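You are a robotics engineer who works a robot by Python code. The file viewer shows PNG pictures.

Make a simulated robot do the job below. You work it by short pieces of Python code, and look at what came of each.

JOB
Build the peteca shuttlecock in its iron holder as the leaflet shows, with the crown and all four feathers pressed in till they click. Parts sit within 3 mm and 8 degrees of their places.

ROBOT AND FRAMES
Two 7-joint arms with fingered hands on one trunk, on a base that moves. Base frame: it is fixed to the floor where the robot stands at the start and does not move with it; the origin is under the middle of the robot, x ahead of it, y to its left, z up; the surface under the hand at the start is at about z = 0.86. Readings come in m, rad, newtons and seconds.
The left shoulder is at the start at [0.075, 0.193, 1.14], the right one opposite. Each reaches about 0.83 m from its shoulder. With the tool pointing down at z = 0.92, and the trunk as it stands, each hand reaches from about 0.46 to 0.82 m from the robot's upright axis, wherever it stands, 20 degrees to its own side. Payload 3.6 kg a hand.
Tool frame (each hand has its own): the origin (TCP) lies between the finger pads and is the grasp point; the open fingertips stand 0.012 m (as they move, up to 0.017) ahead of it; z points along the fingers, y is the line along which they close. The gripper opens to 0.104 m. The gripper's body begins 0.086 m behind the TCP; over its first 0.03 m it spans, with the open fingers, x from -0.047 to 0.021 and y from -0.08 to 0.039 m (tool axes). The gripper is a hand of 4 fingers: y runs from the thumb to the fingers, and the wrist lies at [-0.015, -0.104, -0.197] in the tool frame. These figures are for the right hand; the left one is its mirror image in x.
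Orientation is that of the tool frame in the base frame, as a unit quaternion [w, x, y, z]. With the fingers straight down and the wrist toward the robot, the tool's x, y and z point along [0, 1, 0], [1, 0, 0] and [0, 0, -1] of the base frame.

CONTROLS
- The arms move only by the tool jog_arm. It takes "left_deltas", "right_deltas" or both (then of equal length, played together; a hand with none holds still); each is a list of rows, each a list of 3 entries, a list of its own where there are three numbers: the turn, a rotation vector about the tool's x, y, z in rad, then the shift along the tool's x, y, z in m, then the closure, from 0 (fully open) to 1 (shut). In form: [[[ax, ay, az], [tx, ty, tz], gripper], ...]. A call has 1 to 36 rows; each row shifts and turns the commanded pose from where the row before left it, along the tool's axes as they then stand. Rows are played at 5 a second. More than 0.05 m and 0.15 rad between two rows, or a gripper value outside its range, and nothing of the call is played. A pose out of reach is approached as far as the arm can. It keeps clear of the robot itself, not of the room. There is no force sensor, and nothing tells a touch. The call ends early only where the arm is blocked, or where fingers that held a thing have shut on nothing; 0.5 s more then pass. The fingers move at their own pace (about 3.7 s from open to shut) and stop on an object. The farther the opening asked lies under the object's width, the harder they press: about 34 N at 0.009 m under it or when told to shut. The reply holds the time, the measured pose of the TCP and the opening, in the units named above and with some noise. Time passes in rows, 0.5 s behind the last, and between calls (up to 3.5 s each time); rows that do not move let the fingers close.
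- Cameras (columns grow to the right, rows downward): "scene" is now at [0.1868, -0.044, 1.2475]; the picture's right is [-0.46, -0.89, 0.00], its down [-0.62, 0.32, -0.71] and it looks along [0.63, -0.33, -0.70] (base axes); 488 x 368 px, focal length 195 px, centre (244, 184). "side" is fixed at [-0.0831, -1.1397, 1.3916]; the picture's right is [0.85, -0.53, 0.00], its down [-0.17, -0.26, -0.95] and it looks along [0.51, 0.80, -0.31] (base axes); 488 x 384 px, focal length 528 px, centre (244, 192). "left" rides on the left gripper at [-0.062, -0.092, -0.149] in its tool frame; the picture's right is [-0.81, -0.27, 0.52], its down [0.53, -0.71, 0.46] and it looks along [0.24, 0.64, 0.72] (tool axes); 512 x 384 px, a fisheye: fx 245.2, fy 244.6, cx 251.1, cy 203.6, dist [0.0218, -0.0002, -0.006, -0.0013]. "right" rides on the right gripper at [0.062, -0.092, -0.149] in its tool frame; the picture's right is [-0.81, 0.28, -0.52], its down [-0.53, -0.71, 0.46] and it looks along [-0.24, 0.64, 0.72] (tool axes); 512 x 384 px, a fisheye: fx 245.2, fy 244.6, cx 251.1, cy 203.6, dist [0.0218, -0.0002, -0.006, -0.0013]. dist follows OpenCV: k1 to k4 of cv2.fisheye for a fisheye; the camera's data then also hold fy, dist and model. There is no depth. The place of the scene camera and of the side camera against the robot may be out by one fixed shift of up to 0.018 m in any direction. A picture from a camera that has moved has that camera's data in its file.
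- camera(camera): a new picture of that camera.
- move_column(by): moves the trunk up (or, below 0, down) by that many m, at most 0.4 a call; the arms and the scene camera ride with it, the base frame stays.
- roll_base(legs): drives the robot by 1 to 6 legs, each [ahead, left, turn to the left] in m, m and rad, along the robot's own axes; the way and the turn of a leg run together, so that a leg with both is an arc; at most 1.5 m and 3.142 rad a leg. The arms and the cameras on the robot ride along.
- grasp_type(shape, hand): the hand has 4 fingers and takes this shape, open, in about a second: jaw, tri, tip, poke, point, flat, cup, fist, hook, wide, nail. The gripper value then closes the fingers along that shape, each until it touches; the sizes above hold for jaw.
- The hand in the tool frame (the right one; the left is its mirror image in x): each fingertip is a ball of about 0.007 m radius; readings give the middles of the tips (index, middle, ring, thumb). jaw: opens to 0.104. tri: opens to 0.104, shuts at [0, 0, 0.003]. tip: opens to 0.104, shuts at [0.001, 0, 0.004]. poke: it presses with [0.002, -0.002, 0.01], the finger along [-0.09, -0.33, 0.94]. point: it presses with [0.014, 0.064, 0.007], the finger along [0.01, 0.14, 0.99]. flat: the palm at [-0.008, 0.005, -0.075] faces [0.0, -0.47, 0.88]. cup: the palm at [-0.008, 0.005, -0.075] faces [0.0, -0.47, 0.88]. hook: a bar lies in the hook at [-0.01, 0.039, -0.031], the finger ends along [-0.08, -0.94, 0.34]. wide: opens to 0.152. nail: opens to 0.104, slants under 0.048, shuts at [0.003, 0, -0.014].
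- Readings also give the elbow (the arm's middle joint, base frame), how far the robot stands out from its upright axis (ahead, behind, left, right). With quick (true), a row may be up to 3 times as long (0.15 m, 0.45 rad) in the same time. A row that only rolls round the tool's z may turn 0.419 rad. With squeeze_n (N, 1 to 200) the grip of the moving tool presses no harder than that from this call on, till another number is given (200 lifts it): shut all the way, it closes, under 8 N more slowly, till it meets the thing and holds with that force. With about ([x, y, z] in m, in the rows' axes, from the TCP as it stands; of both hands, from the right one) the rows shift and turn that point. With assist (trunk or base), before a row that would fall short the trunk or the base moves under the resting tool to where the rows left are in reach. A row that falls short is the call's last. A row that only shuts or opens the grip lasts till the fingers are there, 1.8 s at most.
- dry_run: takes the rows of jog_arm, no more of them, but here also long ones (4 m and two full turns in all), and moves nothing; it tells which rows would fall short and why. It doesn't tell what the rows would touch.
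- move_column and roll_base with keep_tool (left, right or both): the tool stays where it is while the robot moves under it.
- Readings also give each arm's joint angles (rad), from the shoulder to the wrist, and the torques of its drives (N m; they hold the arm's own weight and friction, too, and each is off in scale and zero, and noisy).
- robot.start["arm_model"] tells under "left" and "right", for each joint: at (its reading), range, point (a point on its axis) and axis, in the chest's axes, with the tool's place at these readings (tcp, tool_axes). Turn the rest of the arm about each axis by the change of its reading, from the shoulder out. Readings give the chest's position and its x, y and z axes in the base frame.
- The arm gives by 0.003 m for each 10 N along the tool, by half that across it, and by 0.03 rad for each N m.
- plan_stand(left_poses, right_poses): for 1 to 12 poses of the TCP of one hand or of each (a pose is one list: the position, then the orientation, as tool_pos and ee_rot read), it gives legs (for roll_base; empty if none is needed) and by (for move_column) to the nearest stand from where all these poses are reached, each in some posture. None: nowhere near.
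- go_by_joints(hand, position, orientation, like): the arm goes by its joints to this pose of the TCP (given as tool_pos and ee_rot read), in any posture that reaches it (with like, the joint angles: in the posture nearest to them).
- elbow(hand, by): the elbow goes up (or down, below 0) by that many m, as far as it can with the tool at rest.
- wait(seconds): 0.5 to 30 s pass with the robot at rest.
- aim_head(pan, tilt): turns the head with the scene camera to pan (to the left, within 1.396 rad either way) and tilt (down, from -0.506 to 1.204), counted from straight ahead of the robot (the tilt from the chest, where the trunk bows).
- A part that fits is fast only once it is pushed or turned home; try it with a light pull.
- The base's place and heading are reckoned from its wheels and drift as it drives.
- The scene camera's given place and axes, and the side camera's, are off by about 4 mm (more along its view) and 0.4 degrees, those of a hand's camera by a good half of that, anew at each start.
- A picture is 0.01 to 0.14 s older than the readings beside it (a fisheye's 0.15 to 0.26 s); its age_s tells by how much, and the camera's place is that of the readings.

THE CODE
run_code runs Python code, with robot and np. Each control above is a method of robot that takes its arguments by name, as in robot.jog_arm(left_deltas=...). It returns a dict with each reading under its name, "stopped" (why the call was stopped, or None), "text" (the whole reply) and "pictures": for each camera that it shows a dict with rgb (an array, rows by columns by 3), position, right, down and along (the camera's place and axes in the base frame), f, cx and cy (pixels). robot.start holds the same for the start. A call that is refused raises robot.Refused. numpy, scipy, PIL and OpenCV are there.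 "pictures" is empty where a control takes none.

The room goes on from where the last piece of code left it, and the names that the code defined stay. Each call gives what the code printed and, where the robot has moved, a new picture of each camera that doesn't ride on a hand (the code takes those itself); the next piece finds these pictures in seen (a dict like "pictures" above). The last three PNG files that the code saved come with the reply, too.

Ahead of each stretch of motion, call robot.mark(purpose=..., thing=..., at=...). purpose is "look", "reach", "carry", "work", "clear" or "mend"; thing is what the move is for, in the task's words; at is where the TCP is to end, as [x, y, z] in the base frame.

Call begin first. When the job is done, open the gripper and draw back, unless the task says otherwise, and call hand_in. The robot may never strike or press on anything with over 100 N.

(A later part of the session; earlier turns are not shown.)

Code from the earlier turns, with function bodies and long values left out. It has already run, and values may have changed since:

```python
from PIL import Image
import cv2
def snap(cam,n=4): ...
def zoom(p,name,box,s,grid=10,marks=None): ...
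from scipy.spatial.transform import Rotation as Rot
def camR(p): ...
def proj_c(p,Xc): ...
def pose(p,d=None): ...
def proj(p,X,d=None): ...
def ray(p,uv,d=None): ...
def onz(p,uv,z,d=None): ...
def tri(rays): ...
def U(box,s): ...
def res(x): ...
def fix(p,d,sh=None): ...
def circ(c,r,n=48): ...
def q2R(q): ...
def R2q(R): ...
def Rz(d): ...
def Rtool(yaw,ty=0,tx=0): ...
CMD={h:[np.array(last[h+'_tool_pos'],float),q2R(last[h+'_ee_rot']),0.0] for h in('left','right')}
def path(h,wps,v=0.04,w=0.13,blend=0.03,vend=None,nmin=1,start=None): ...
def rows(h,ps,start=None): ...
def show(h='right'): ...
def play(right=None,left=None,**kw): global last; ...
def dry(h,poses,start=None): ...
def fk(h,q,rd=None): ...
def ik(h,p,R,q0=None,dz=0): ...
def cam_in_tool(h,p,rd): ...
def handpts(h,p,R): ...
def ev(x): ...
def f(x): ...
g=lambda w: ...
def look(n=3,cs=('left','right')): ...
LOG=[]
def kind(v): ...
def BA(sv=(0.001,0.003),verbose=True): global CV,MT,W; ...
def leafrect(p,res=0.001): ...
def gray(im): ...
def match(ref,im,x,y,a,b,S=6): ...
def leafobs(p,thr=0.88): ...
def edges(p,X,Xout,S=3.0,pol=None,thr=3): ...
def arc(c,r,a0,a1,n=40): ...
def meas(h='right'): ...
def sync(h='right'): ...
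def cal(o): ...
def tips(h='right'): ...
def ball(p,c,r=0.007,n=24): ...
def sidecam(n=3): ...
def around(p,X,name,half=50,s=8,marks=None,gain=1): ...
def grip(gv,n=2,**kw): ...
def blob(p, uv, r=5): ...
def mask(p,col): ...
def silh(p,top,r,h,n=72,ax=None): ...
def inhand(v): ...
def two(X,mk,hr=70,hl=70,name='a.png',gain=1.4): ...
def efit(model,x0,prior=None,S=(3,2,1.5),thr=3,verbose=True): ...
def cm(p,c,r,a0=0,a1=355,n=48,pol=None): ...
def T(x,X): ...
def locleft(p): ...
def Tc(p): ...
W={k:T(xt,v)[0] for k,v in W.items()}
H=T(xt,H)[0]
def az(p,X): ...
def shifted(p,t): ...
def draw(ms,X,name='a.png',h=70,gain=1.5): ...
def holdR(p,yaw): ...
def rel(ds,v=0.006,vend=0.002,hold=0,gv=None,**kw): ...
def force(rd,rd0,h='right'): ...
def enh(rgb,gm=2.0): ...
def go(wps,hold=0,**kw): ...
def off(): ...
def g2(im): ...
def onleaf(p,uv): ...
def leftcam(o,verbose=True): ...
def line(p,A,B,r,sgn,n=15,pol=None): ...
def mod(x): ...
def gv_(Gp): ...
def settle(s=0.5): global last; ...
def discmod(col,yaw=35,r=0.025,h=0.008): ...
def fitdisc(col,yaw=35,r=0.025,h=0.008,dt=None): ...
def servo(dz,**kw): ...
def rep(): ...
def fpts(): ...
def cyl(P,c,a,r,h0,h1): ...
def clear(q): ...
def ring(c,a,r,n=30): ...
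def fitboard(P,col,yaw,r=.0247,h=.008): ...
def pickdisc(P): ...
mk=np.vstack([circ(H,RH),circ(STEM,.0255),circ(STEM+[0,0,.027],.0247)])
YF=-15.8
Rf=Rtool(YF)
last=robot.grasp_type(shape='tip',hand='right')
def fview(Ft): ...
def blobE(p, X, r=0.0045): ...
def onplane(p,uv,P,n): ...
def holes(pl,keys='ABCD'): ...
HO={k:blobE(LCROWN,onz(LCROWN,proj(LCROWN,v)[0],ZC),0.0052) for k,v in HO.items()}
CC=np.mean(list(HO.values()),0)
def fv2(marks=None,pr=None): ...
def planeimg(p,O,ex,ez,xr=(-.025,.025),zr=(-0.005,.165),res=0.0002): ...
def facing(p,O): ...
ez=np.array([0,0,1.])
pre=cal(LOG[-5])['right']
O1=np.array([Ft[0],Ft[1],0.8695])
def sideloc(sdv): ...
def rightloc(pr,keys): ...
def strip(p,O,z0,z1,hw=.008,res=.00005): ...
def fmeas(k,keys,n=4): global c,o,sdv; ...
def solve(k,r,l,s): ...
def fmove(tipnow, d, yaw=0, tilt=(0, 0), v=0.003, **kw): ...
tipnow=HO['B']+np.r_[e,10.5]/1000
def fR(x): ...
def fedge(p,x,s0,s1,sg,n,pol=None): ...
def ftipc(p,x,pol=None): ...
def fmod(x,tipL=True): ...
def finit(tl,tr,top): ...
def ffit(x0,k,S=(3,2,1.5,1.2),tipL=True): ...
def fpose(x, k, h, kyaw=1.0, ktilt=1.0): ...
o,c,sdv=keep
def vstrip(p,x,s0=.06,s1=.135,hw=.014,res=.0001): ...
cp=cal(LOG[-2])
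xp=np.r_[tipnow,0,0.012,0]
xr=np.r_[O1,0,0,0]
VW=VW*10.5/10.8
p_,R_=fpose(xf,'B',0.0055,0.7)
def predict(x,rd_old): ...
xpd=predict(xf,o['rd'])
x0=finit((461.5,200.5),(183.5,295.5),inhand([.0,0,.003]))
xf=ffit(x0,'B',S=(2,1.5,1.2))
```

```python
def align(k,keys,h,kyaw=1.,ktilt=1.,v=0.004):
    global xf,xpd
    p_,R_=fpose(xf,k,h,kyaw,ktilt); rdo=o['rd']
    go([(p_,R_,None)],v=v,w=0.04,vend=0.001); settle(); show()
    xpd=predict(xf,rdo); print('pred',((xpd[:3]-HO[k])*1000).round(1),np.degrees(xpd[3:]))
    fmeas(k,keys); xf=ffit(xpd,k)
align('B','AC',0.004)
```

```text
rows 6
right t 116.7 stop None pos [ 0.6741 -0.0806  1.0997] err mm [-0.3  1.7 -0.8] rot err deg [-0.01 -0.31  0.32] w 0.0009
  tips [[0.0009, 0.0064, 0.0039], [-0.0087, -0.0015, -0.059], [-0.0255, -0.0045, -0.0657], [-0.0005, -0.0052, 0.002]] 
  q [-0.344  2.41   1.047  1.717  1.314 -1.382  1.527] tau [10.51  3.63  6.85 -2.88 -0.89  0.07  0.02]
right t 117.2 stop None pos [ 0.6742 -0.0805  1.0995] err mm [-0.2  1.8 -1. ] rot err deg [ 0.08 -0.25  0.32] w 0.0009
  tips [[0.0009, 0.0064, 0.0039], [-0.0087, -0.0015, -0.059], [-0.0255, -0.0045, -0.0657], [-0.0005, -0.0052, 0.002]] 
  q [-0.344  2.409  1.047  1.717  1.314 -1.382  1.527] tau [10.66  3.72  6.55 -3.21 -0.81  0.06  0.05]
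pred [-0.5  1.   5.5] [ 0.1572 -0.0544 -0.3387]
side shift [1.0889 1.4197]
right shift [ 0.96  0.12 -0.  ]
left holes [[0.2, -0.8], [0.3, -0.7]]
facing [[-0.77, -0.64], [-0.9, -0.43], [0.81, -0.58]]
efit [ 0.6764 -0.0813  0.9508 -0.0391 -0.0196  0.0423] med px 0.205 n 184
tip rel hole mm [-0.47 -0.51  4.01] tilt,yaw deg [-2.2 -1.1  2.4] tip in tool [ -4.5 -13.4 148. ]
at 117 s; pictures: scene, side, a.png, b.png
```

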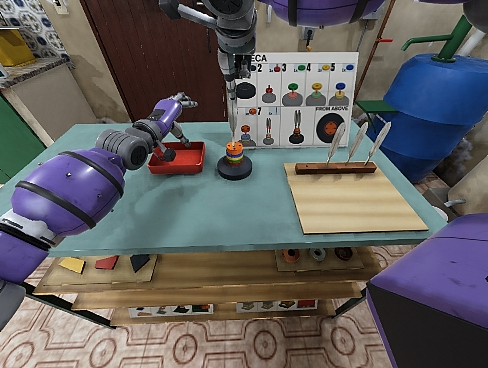

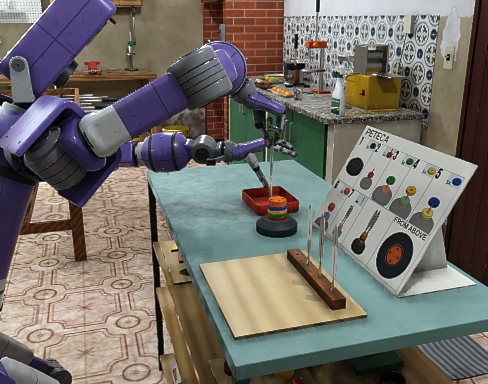

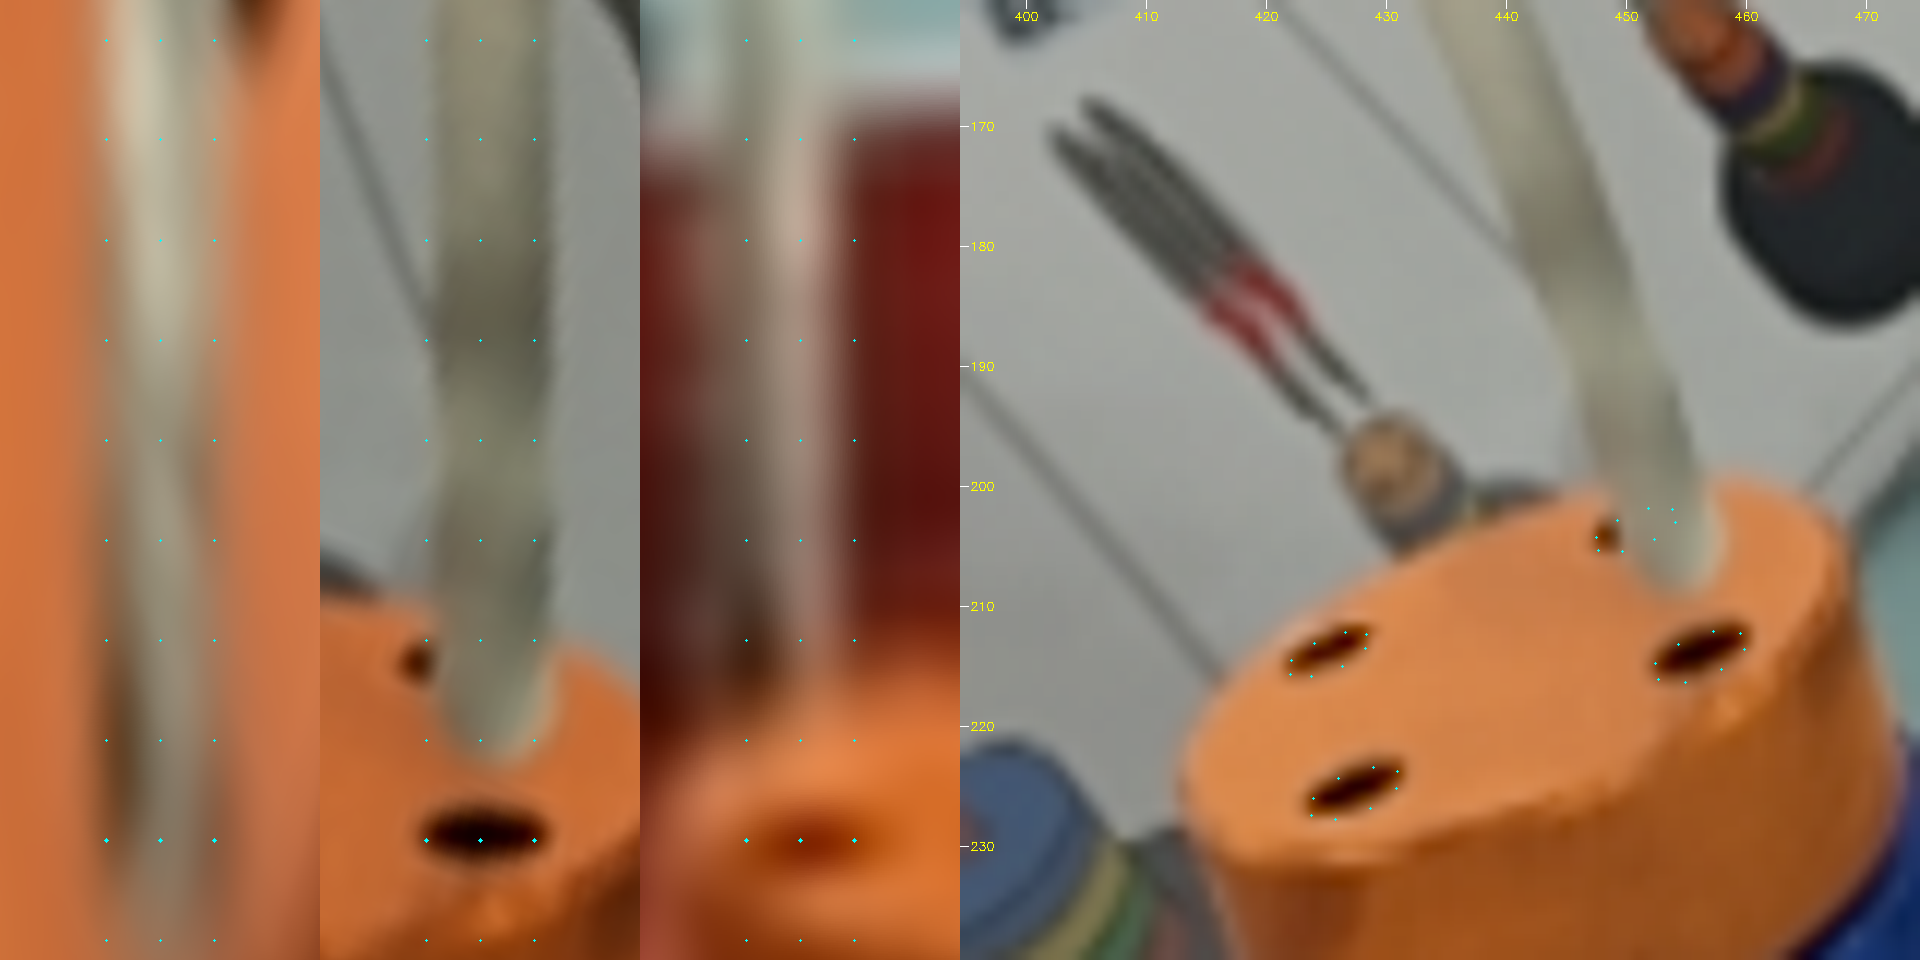

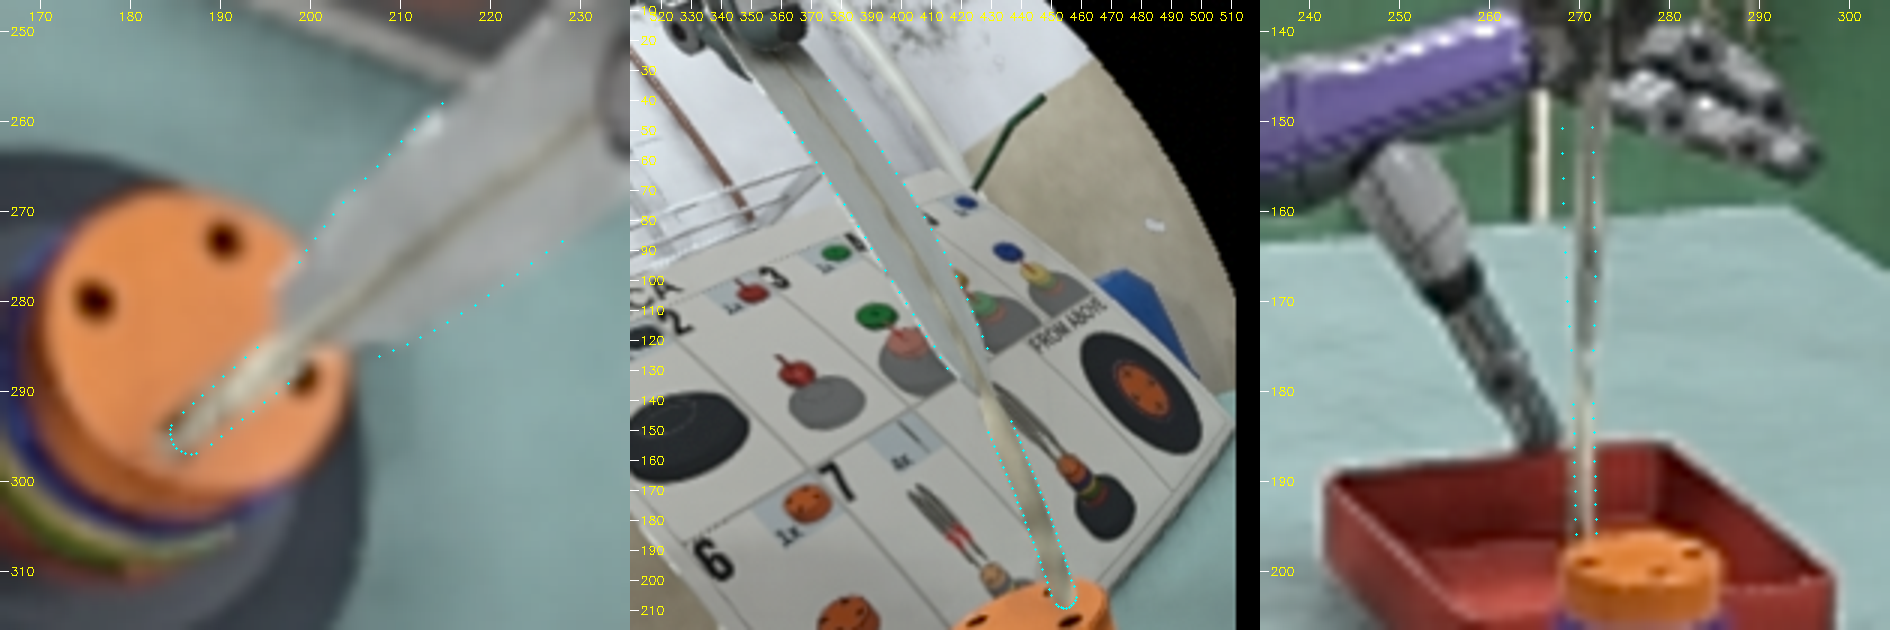

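```python
e=solve('B',0.4,0.6,-1.7); print(e); rd0=last; tip0=HO['B']+np.r_[e,4.5]/1000; goal=meas()[0]-(tip0-HO['B'])
robot.mark(purpose='work',thing='first feather',at=(goal-[0,0,.013]).tolist())
rel([(-e[0],-e[1],-1.5),(0,0,-9)],v=0.003,vend=0.002); rep(); settle(); rep()
fmeas('B','AC',2)
```

```text
[-1.2369  1.1156]
right t 118.5 stop None pos [ 0.6766 -0.0831  1.0894] err mm [ 0.9  0.3 -0.6] rot err deg [ 0.08 -0.25  0.42] w 0.0009
  tips [[0.0009, 0.0064, 0.0039], [-0.0087, -0.0015, -0.059], [-0.0255, -0.0045, -0.0657], [-0.0005, -0.0052, 0.002]] 
  q [-0.358  2.405  1.037  1.724  1.297 -1.367  1.541] tau [10.8   2.96  6.53 -2.8  -0.88  0.09  0.08]
rel to goal mm [ 1.2 -1.5 -5.6] F [-0.3  0.2 -0. ]
rel to goal mm [ 1.1 -1.6 -5.6] F [ 0.6  0.1 -0.6]
side shift [1.0955 1.5241]
right shift [ 0.51  1.25 -0.  ]
left holes [[-0.0, -0.1], [0.1, -0.1]]
facing [[-0.77, -0.64], [-0.9, -0.43], [0.81, -0.58]]
at 119 s; pictures: scene, side, a.png
```

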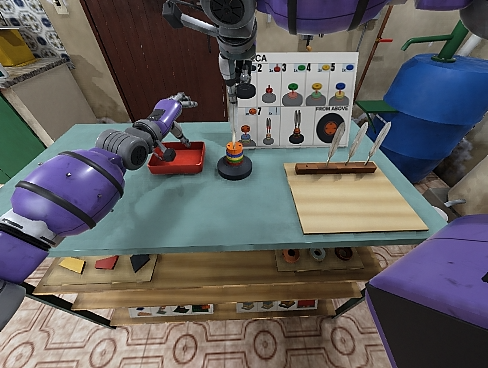

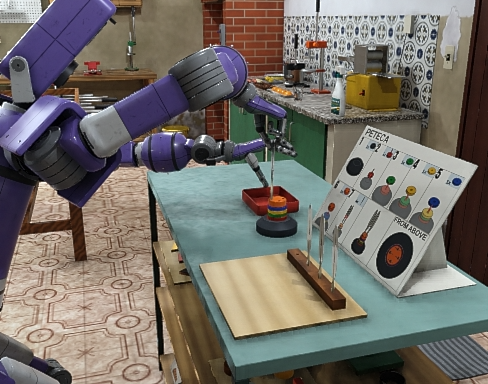

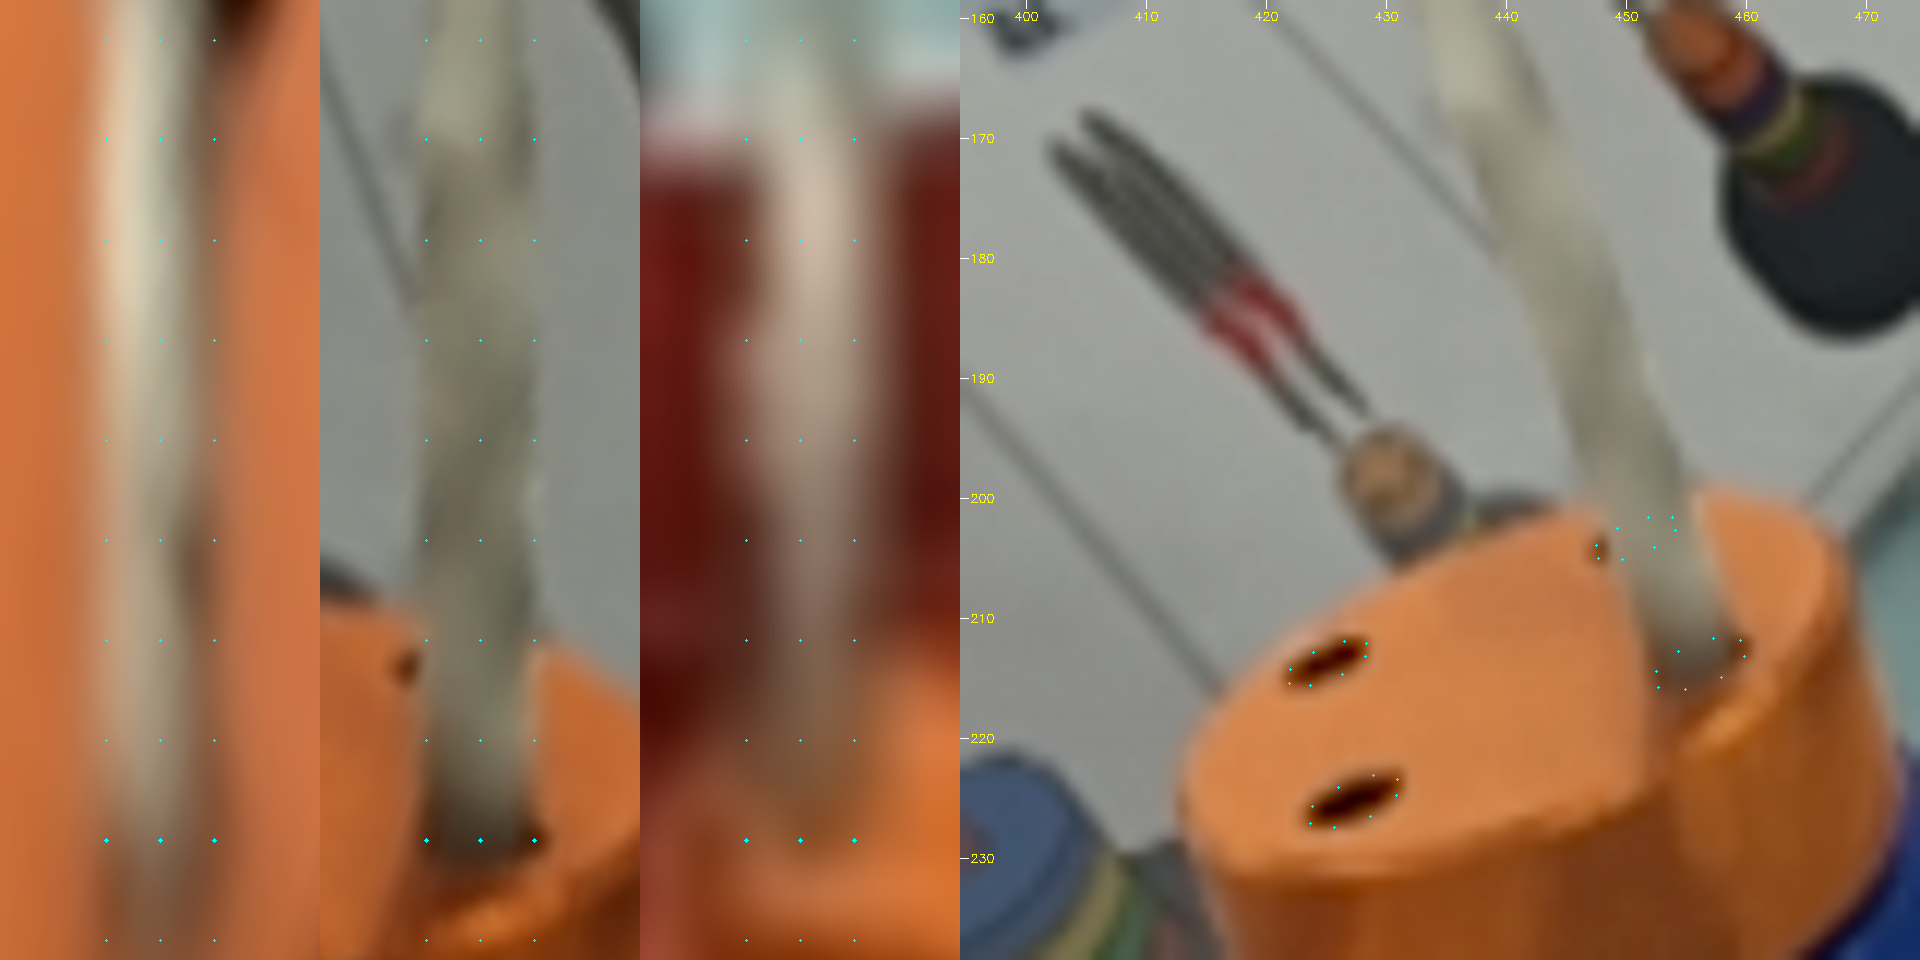

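```python
def dstrip(p,O,z0=-.006,z1=.094,hw=.012,res=.0001):
    ex=facing(p,O); a,b=np.meshgrid(np.arange(-hw,hw,res),np.arange(z1,z0,-res)); X=O+a[...,None]*ex+b[...,None]*ez
    uv=proj(p,X.reshape(-1,3)).reshape(*a.shape,2).astype(np.float32); im=cv2.remap(p['rgb'],uv[...,0],uv[...,1],cv2.INTER_CUBIC)
    im=np.clip((im.astype(float)-40)*1.9,0,255).astype(np.uint8)
    for z in np.arange(0,z1,.005):
        y=int((z1-z)/res); cv2.line(im,(0,y),(12,y),(0,255,255),1); cv2.putText(im,str(int(round(z*1000))),(14,y+4),0,.4,(0,255,255),1); cv2.circle(im,(int(hw/res),y),1,(0,255,255),-1)
    return im
DS=[dstrip(c['left'],HO['B'])]
def dlook(k):
    global o,c
    o=look(3); c=cal(o); c['left']=leftcam(o,False); DS.append(dstrip(c['left'],HO[k])); Image.fromarray(np.hstack(DS[-7:])).save('a.png')
rd0=last
rel([(-0.3,0.3,-9)],v=0.003); rep(); dlook('B')
for i in range(2):
    if force(last,rd0)[2]>7: break
    rel([(0,0,-3.5)],v=0.003); rep(); dlook('B')
sdv=sidecam(); A=around(c['left'],CC+[0,0,.06],None,140,3,None,1.3);B=around(sdv,CC+[0,0,.06],None,60,7,None,1.3); Image.fromarray(np.hstack([A,B])).save('b.png')
```

```text
right t 120.2 stop None pos [ 0.6759 -0.0817  1.0824] err mm [0.5 1.4 1.4] rot err deg [-0.08 -0.21  0.16] w 0.0001
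  tips [[0.002, 0.0053, 0.0044], [-0.0087, -0.0015, -0.059], [-0.0255, -0.0045, -0.0657], [-0.0004, -0.0063, 0.0026]] 
  q [-0.367  2.402  1.028  1.738  1.283 -1.358  1.56 ] tau [ 8.93  2.88  5.08 -2.02 -0.32  0.01  0.02]
rel to goal mm [  0.5  -0.1 -12.6] F [-0.3  0.   4.4]
right t 121.1 stop None pos [ 0.6757 -0.0818  1.0807] err mm [0.3 1.3 3.2] rot err deg [-0.3  -0.08  0.26] w 0.0001
  tips [[0.002, 0.0053, 0.0044], [-0.0087, -0.0015, -0.059], [-0.0255, -0.0045, -0.0657], [0.0006, -0.0049, 0.0021]] 
  q [-0.367  2.4    1.026  1.744  1.278 -1.354  1.566] tau [ 7.28  2.58  3.78 -1.55  0.35 -0.08 -0.16]
rel to goal mm [  0.3  -0.2 -14.3] F [ 1.  -0.   7.8]
at 121 s; pictures: scene, side, a.png, b.png
```

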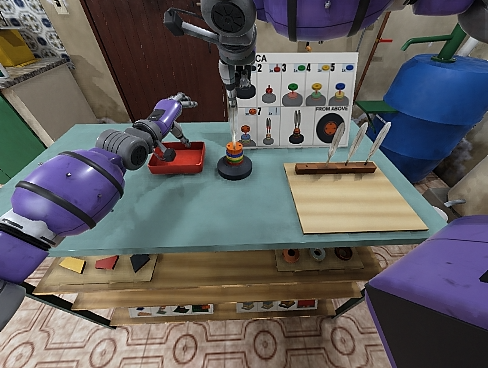

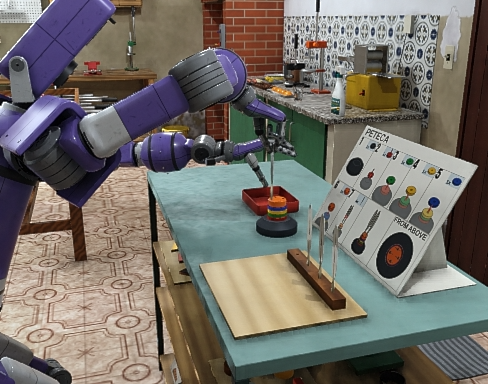

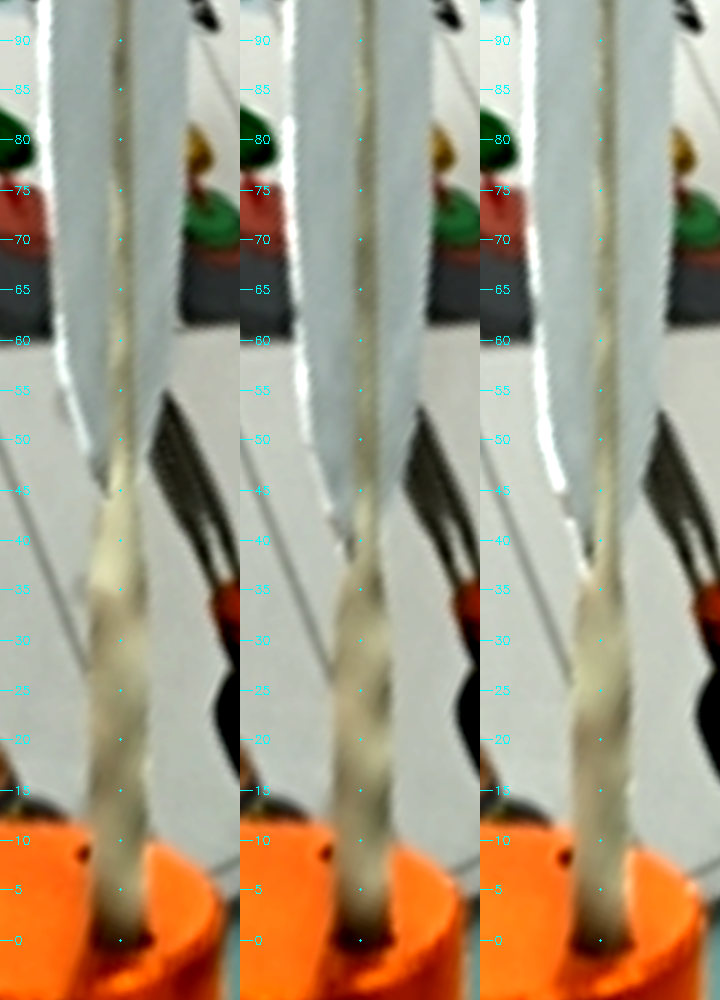

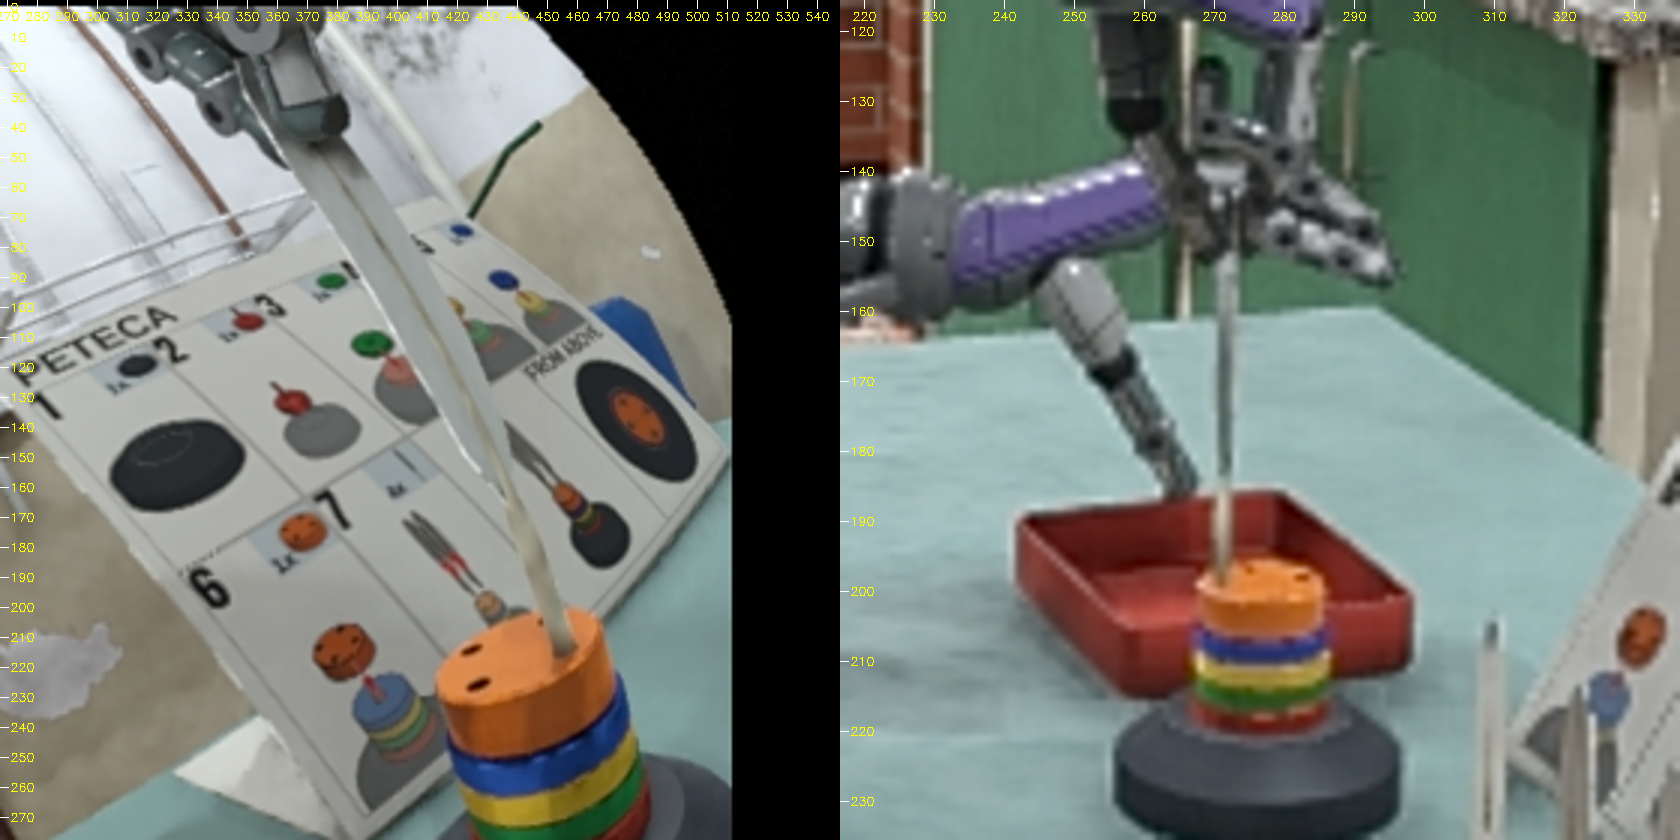

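```python
rel([(0,0,-3)],v=0.003); rep(); dlook('B'); LP_=c['left']
def pull(k,keys,h=0.003):
    up=(meas()[0][2]+h-CMD['right'][0][2])*1000+1.0
    rel([(0,0,up)],v=0.005,vend=0.002); settle(); rep(); dlook(k)
    Image.fromarray(np.hstack([around(p_,H+[0,0,.035],None,60,7,np.vstack([mk]+[circ(v,.003,8) for v in HO.values()]),1.5) for p_ in(LP_,c['left'])])).save('b.png')
pull('B','AC',0.0035)
```

```text
right t 121.9 stop None pos [ 0.6754 -0.0817  1.0805] err mm [0.  1.4 6. ] rot err deg [-0.42  0.11  0.33] w 0.0001
  tips [[0.002, 0.0053, 0.0044], [-0.0087, -0.0015, -0.059], [-0.0255, -0.0045, -0.0657], [0.0006, -0.0049, 0.0021]] 
  q [-0.367  2.4    1.026  1.745  1.274 -1.353  1.571] tau [ 5.24  2.69  2.45 -1.02  0.71 -0.08 -0.1 ]
rel to goal mm [ -0.   -0.1 -14.5] F [ 0.2 -0.2 11.8]
right t 123.0 stop None pos [ 0.6767 -0.0822  1.084 ] err mm [ 1.3  0.9 -1. ] rot err deg [-0.01 -0.32  0.48] w 0.0001
  tips [[0.002, 0.0053, 0.0044], [-0.0087, -0.0015, -0.059], [-0.0255, -0.0045, -0.0657], [-0.0002, -0.006, 0.0023]] 
  q [-0.363  2.409  1.026  1.73   1.292 -1.356  1.555] tau [11.15  3.96  6.61 -3.19 -0.76  0.04 -0.01]
rel to goal mm [  1.4  -0.5 -10.9] F [-0.4 -0.1  0. ]
at 123 s; pictures: scene, side, a.png, b.png
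```

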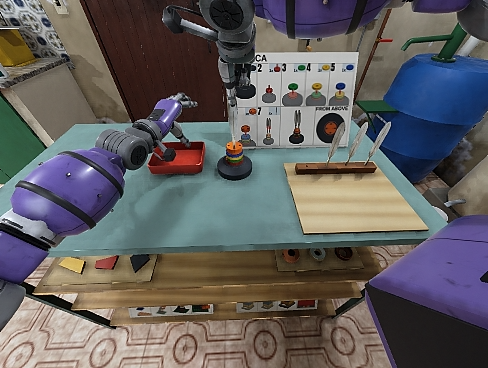

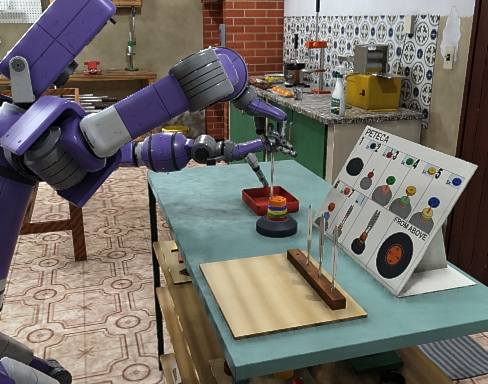

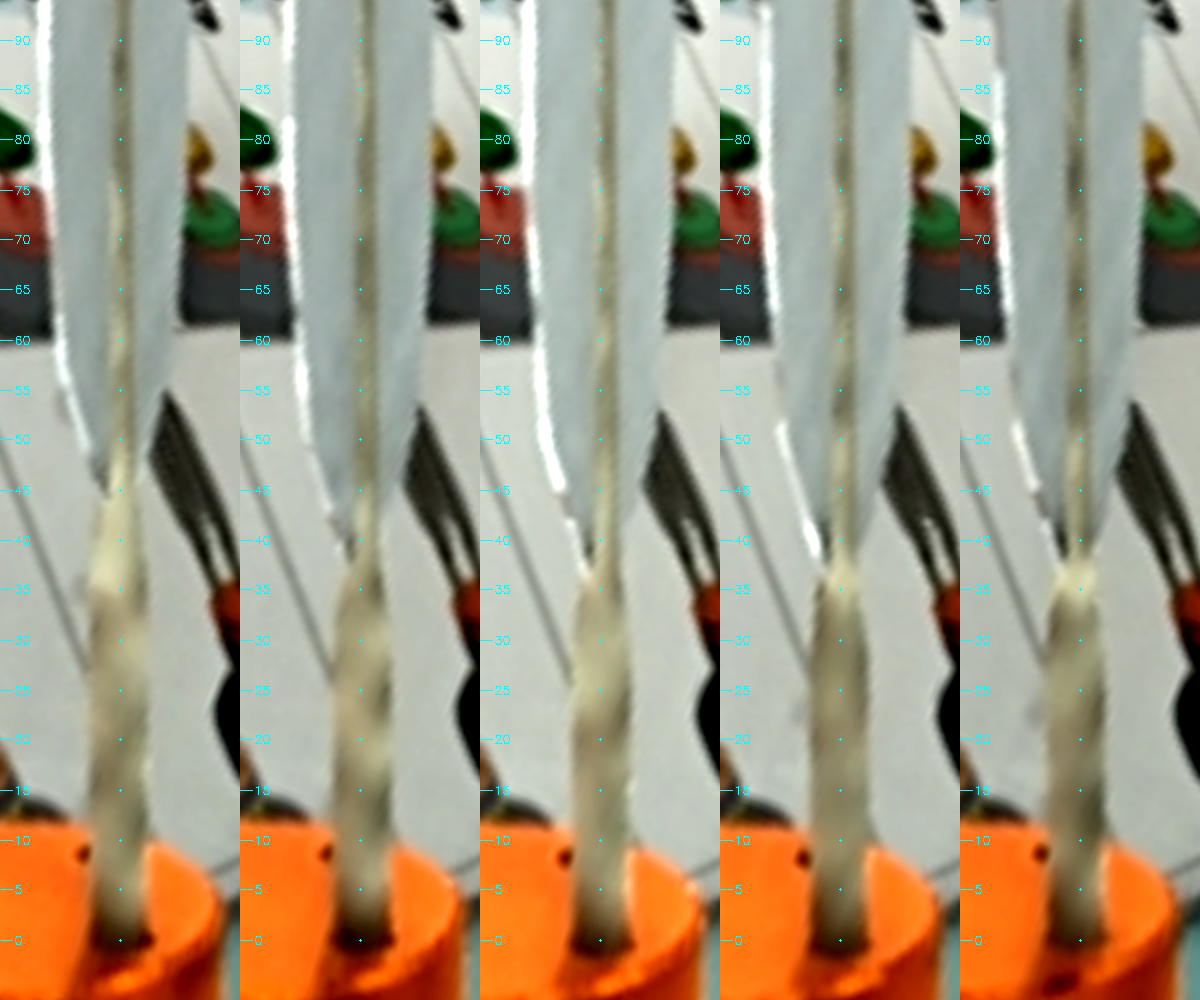

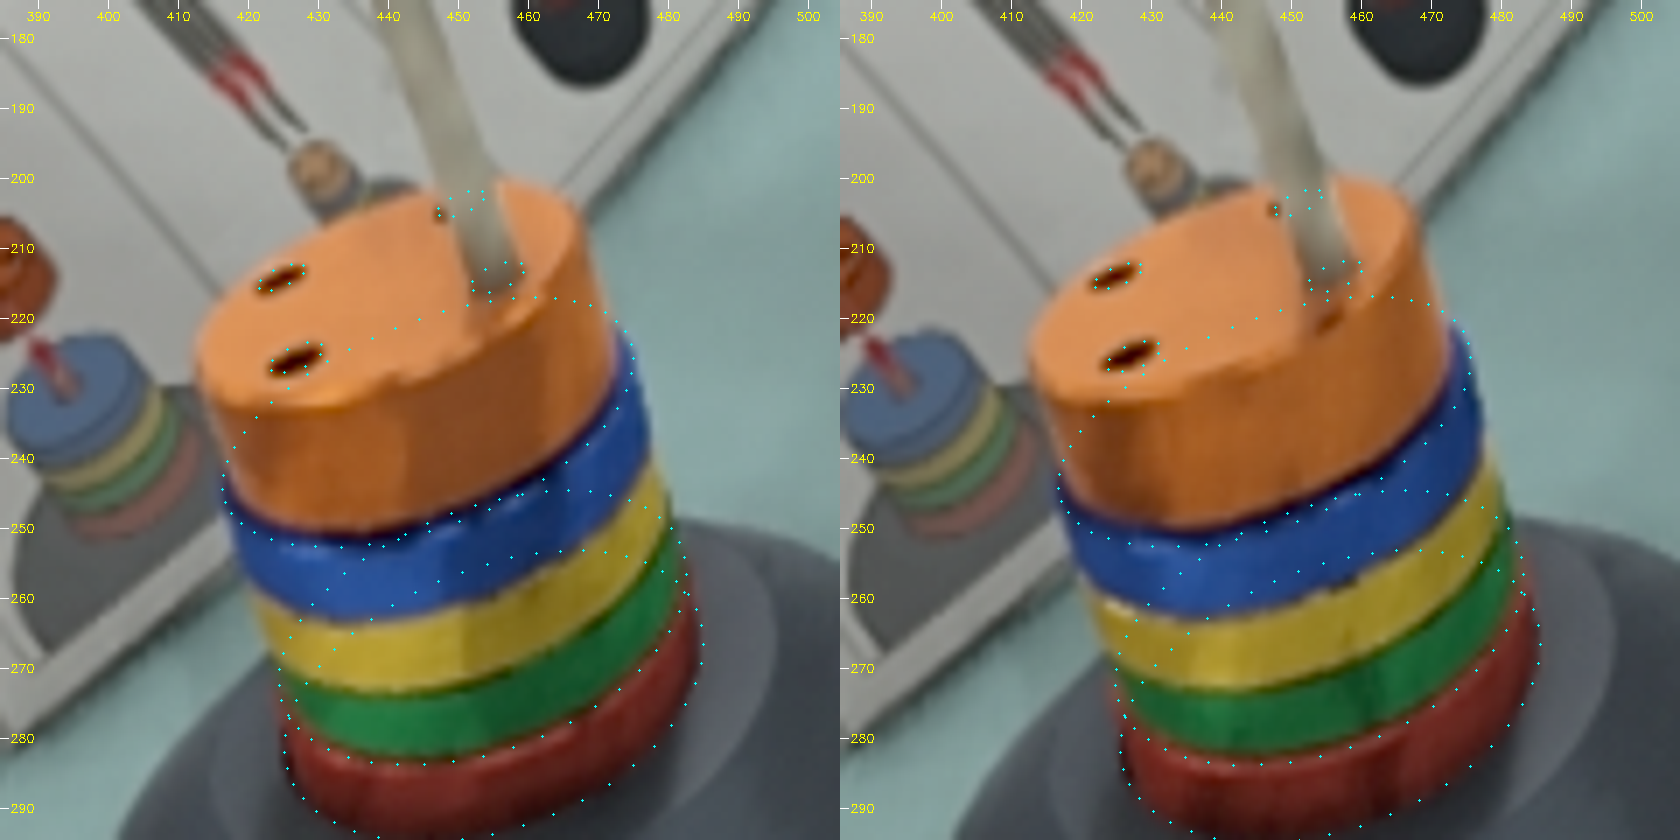

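```python
def pview(): Image.fromarray(np.hstack([around(p_,H+[0,0,.035],None,60,7,np.vstack([mk]+[circ(v,.003,8) for v in HO.values()]),1.5) for p_ in(LP_,c['left'])])).save('b.png')
rel([(-0.3,0,2.6)],v=0.003,vend=0.002); settle(); rep(); dlook('B'); pview()
```

```text
right t 124.1 stop None pos [ 0.6765 -0.0821  1.086 ] err mm [ 1.4  1.  -1.6] rot err deg [ 0.08 -0.25  0.32] w 0.0001
  tips [[0.002, 0.0053, 0.0044], [-0.0087, -0.0015, -0.059], [-0.0255, -0.0045, -0.0657], [-0.0002, -0.006, 0.0023]] 
  q [-0.36   2.409  1.028  1.726  1.295 -1.358  1.55 ] tau [11.27  3.9   6.78 -3.33 -0.78  0.02  0.  ]
rel to goal mm [ 1.1 -0.5 -9. ] F [-0.4 -0.   0.1]
at 125 s; pictures: scene, side, a.png, b.png
```

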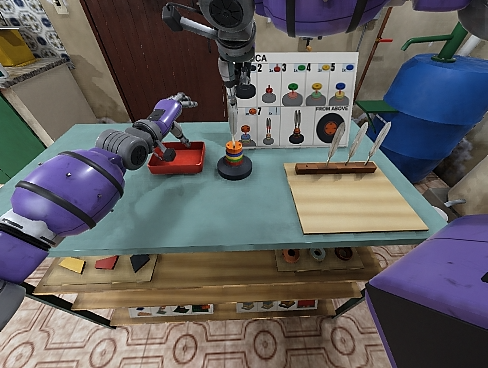

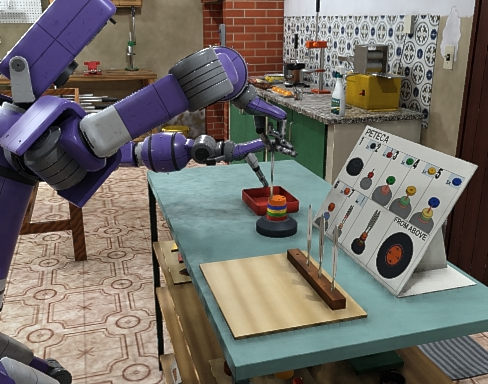

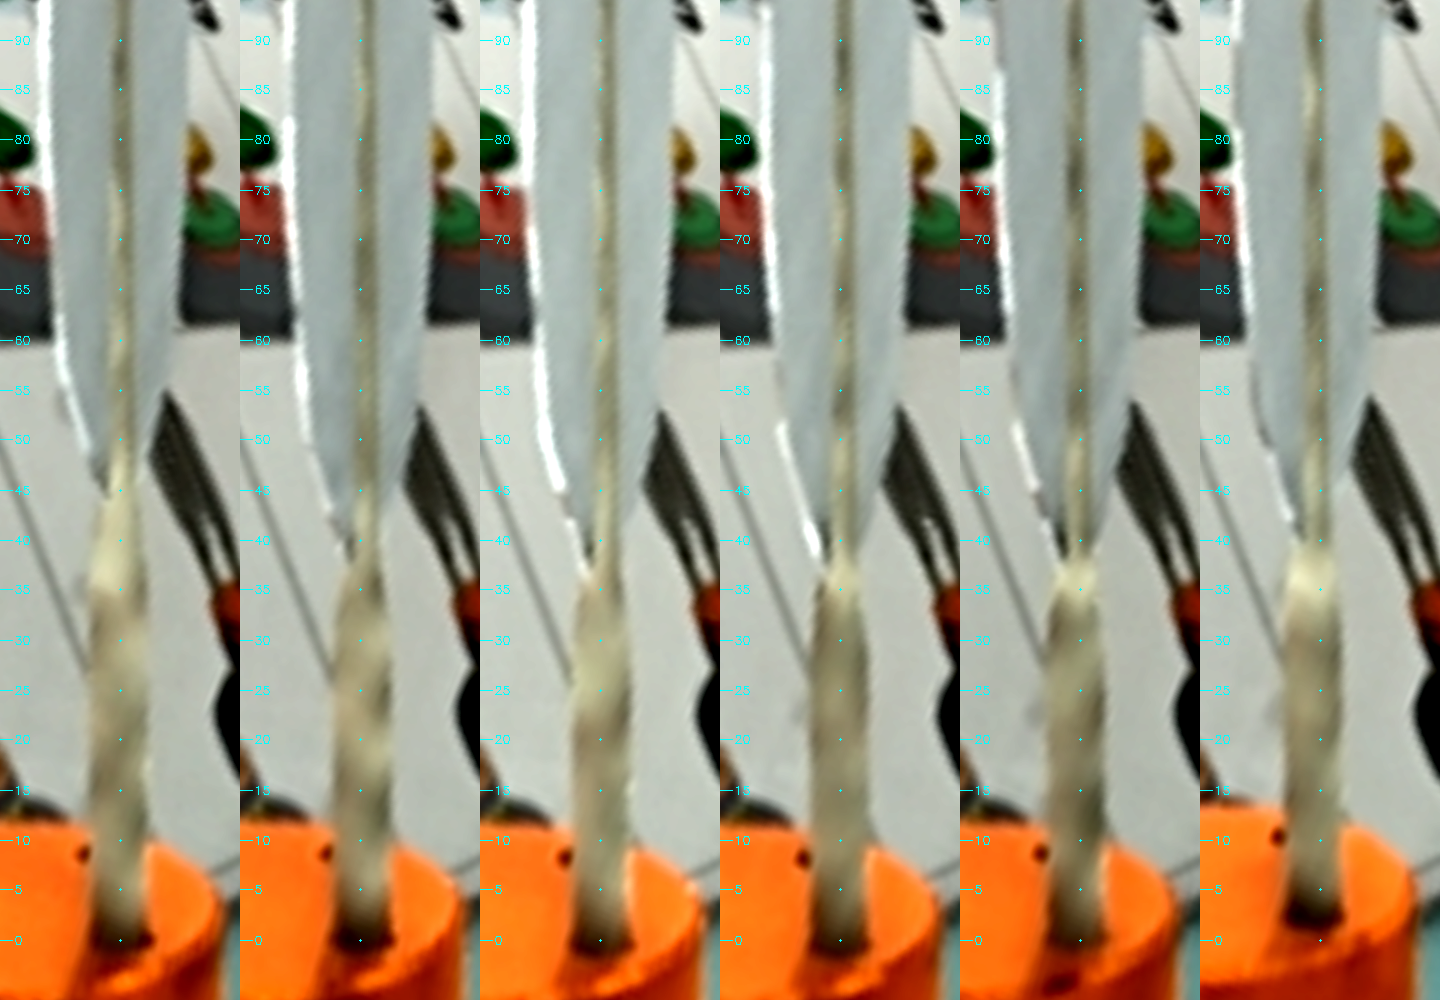

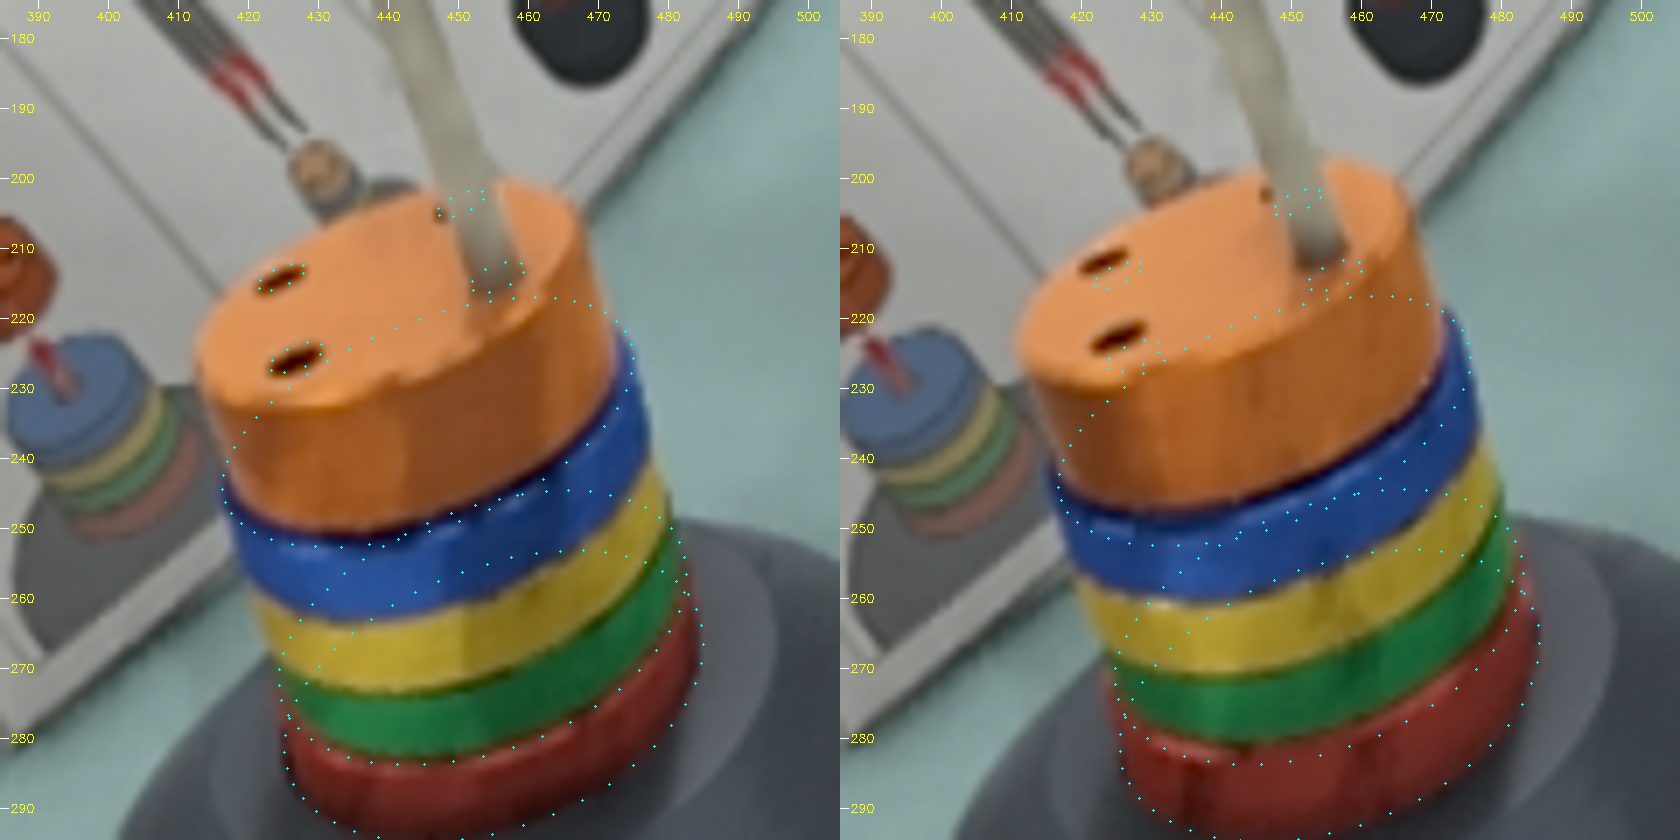

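```python
rel([(-0.4,0,-3.8)],v=0.003); rep()
robot.mark(purpose='clear',thing='first feather',at=(meas()[0]+[0,0,.045]).tolist())
grip(g(.018),1)
def ftop(k): F_=W['f%dt'%k].copy(); F_[:2]=(2*W['f%dt'%k][:2]+W['f%d'%k][:2])/3; return F_
Ft=ftop(2)
robot.mark(purpose='reach',thing='second feather',at=(Ft-[0,0,.015]).tolist())
p0=CMD['right'][0]
go([(p0+[0,0,.05],None,g(.022)),(Ft+[0.02,0.08,0.07],Rf,None),(Ft+[0,0,0.045],Rf,None),(Ft+[0,0,0.022],Rf,None)],v=0.035,blend=0.015,vend=0.003); settle(); show()
o=look(); c=cal(o); sdv=sidecam(); fview(Ft); c['left']=leftcam(o); LB=c['left']
A=around(c['left'],CC+[0,0,.06],None,140,3,np.vstack([circ(v,.003,8) for v in HO.values()]+[HO['B']+[0,0,z] for z in np.arange(0,.15,.01)]),1.3);B=around(sdv,CC+[0,0,.06],None,60,7,None,1.3); Image.fromarray(np.hstack([A,B])).save('b.png')
Image.fromarray(vstrip(LB,np.r_[HO['B']-[0,0,.013],0,0,0])).save('c.png'); print({k:((v-HO[k])*1000).round(1) for k,v in holes(LB,'AC').items()})
```

```text
right t 125.7 stop None pos [ 0.6749 -0.0813  1.0823] err mm [ 0.2  1.8 -1.5] rot err deg [ 0.08 -0.25  0.32] w 0.0001
  tips [[0.002, 0.0053, 0.0044], [-0.0087, -0.0015, -0.059], [-0.0255, -0.0045, -0.0657], [-0.0002, -0.006, 0.0023]] 
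  q [-0.36   2.403  1.025  1.742  1.288 -1.358  1.562] tau [10.42  3.53  6.12 -2.96 -0.57 -0.03 -0.01]
rel to goal mm [ -0.5   0.3 -12.7] F [0.4 0.1 1.3]
right t 127.2 stop None pos [ 0.674  -0.0818  1.0818] err mm [-0.7  1.3 -2. ] rot err deg [ 0.08 -0.25  0.32] w 0.0186
  tips [[0.0002, 0.0157, 0.0039], [-0.0073, -0.004, -0.0493], [-0.0252, -0.0075, -0.055], [-0.0004, -0.0167, 0.0031]] 
  q [-0.36   2.403  1.023  1.742  1.288 -1.358  1.562] tau [11.    3.23  6.63 -3.04 -0.81  0.05  0.03]
rows 14
right t 130.3 stop None pos [ 0.5863 -0.3435  1.0527] err mm [-0.   0.8  0.6] rot err deg [-0.14 -0.39  0.3 ] w 0.0224
  tips [[0.0009, 0.0168, 0.0046], [-0.0073, -0.004, -0.0493], [-0.0252, -0.0076, -0.0559], [-0.0002, -0.0196, 0.0034]] 
  q [-0.045  1.585  0.911  1.847  1.248 -1.407  0.709] tau [ 6.03 11.62  7.22 -0.39 -0.56  0.45  0.08]
right t 130.8 stop None pos [ 0.5863 -0.3434  1.0529] err mm [-0.   0.9  0.8] rot err deg [-0.14 -0.39  0.3 ] w 0.0224
  tips [[0.0009, 0.0168, 0.0046], [-0.0073, -0.004, -0.0493], [-0.0252, -0.0076, -0.0559], [-0.0002, -0.0196, 0.0034]] 
  q [-0.045  1.585  0.911  1.847  1.248 -1.407  0.709] tau [ 6.34 12.37  7.25 -0.6  -0.49  0.38  0.04]
left cam 13 [ 0.2   0.36 -0.27 -0.68  1.86 -1.7 ] med 0.0368
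angle -139.0 peaks mm [-11.   -9.8  -8.1  -7.   -5.8  -0.3   1.2   9.3] [ 2.9  3.  11.2 11.7  0.8  4.3  5.1  2.7]
{'A': array([-0.4,  1.3,  0. ]), 'C': array([-0.5,  1.2,  0. ])}
at 131 s; pictures: scene, side, a.png, b.png, c.png
```

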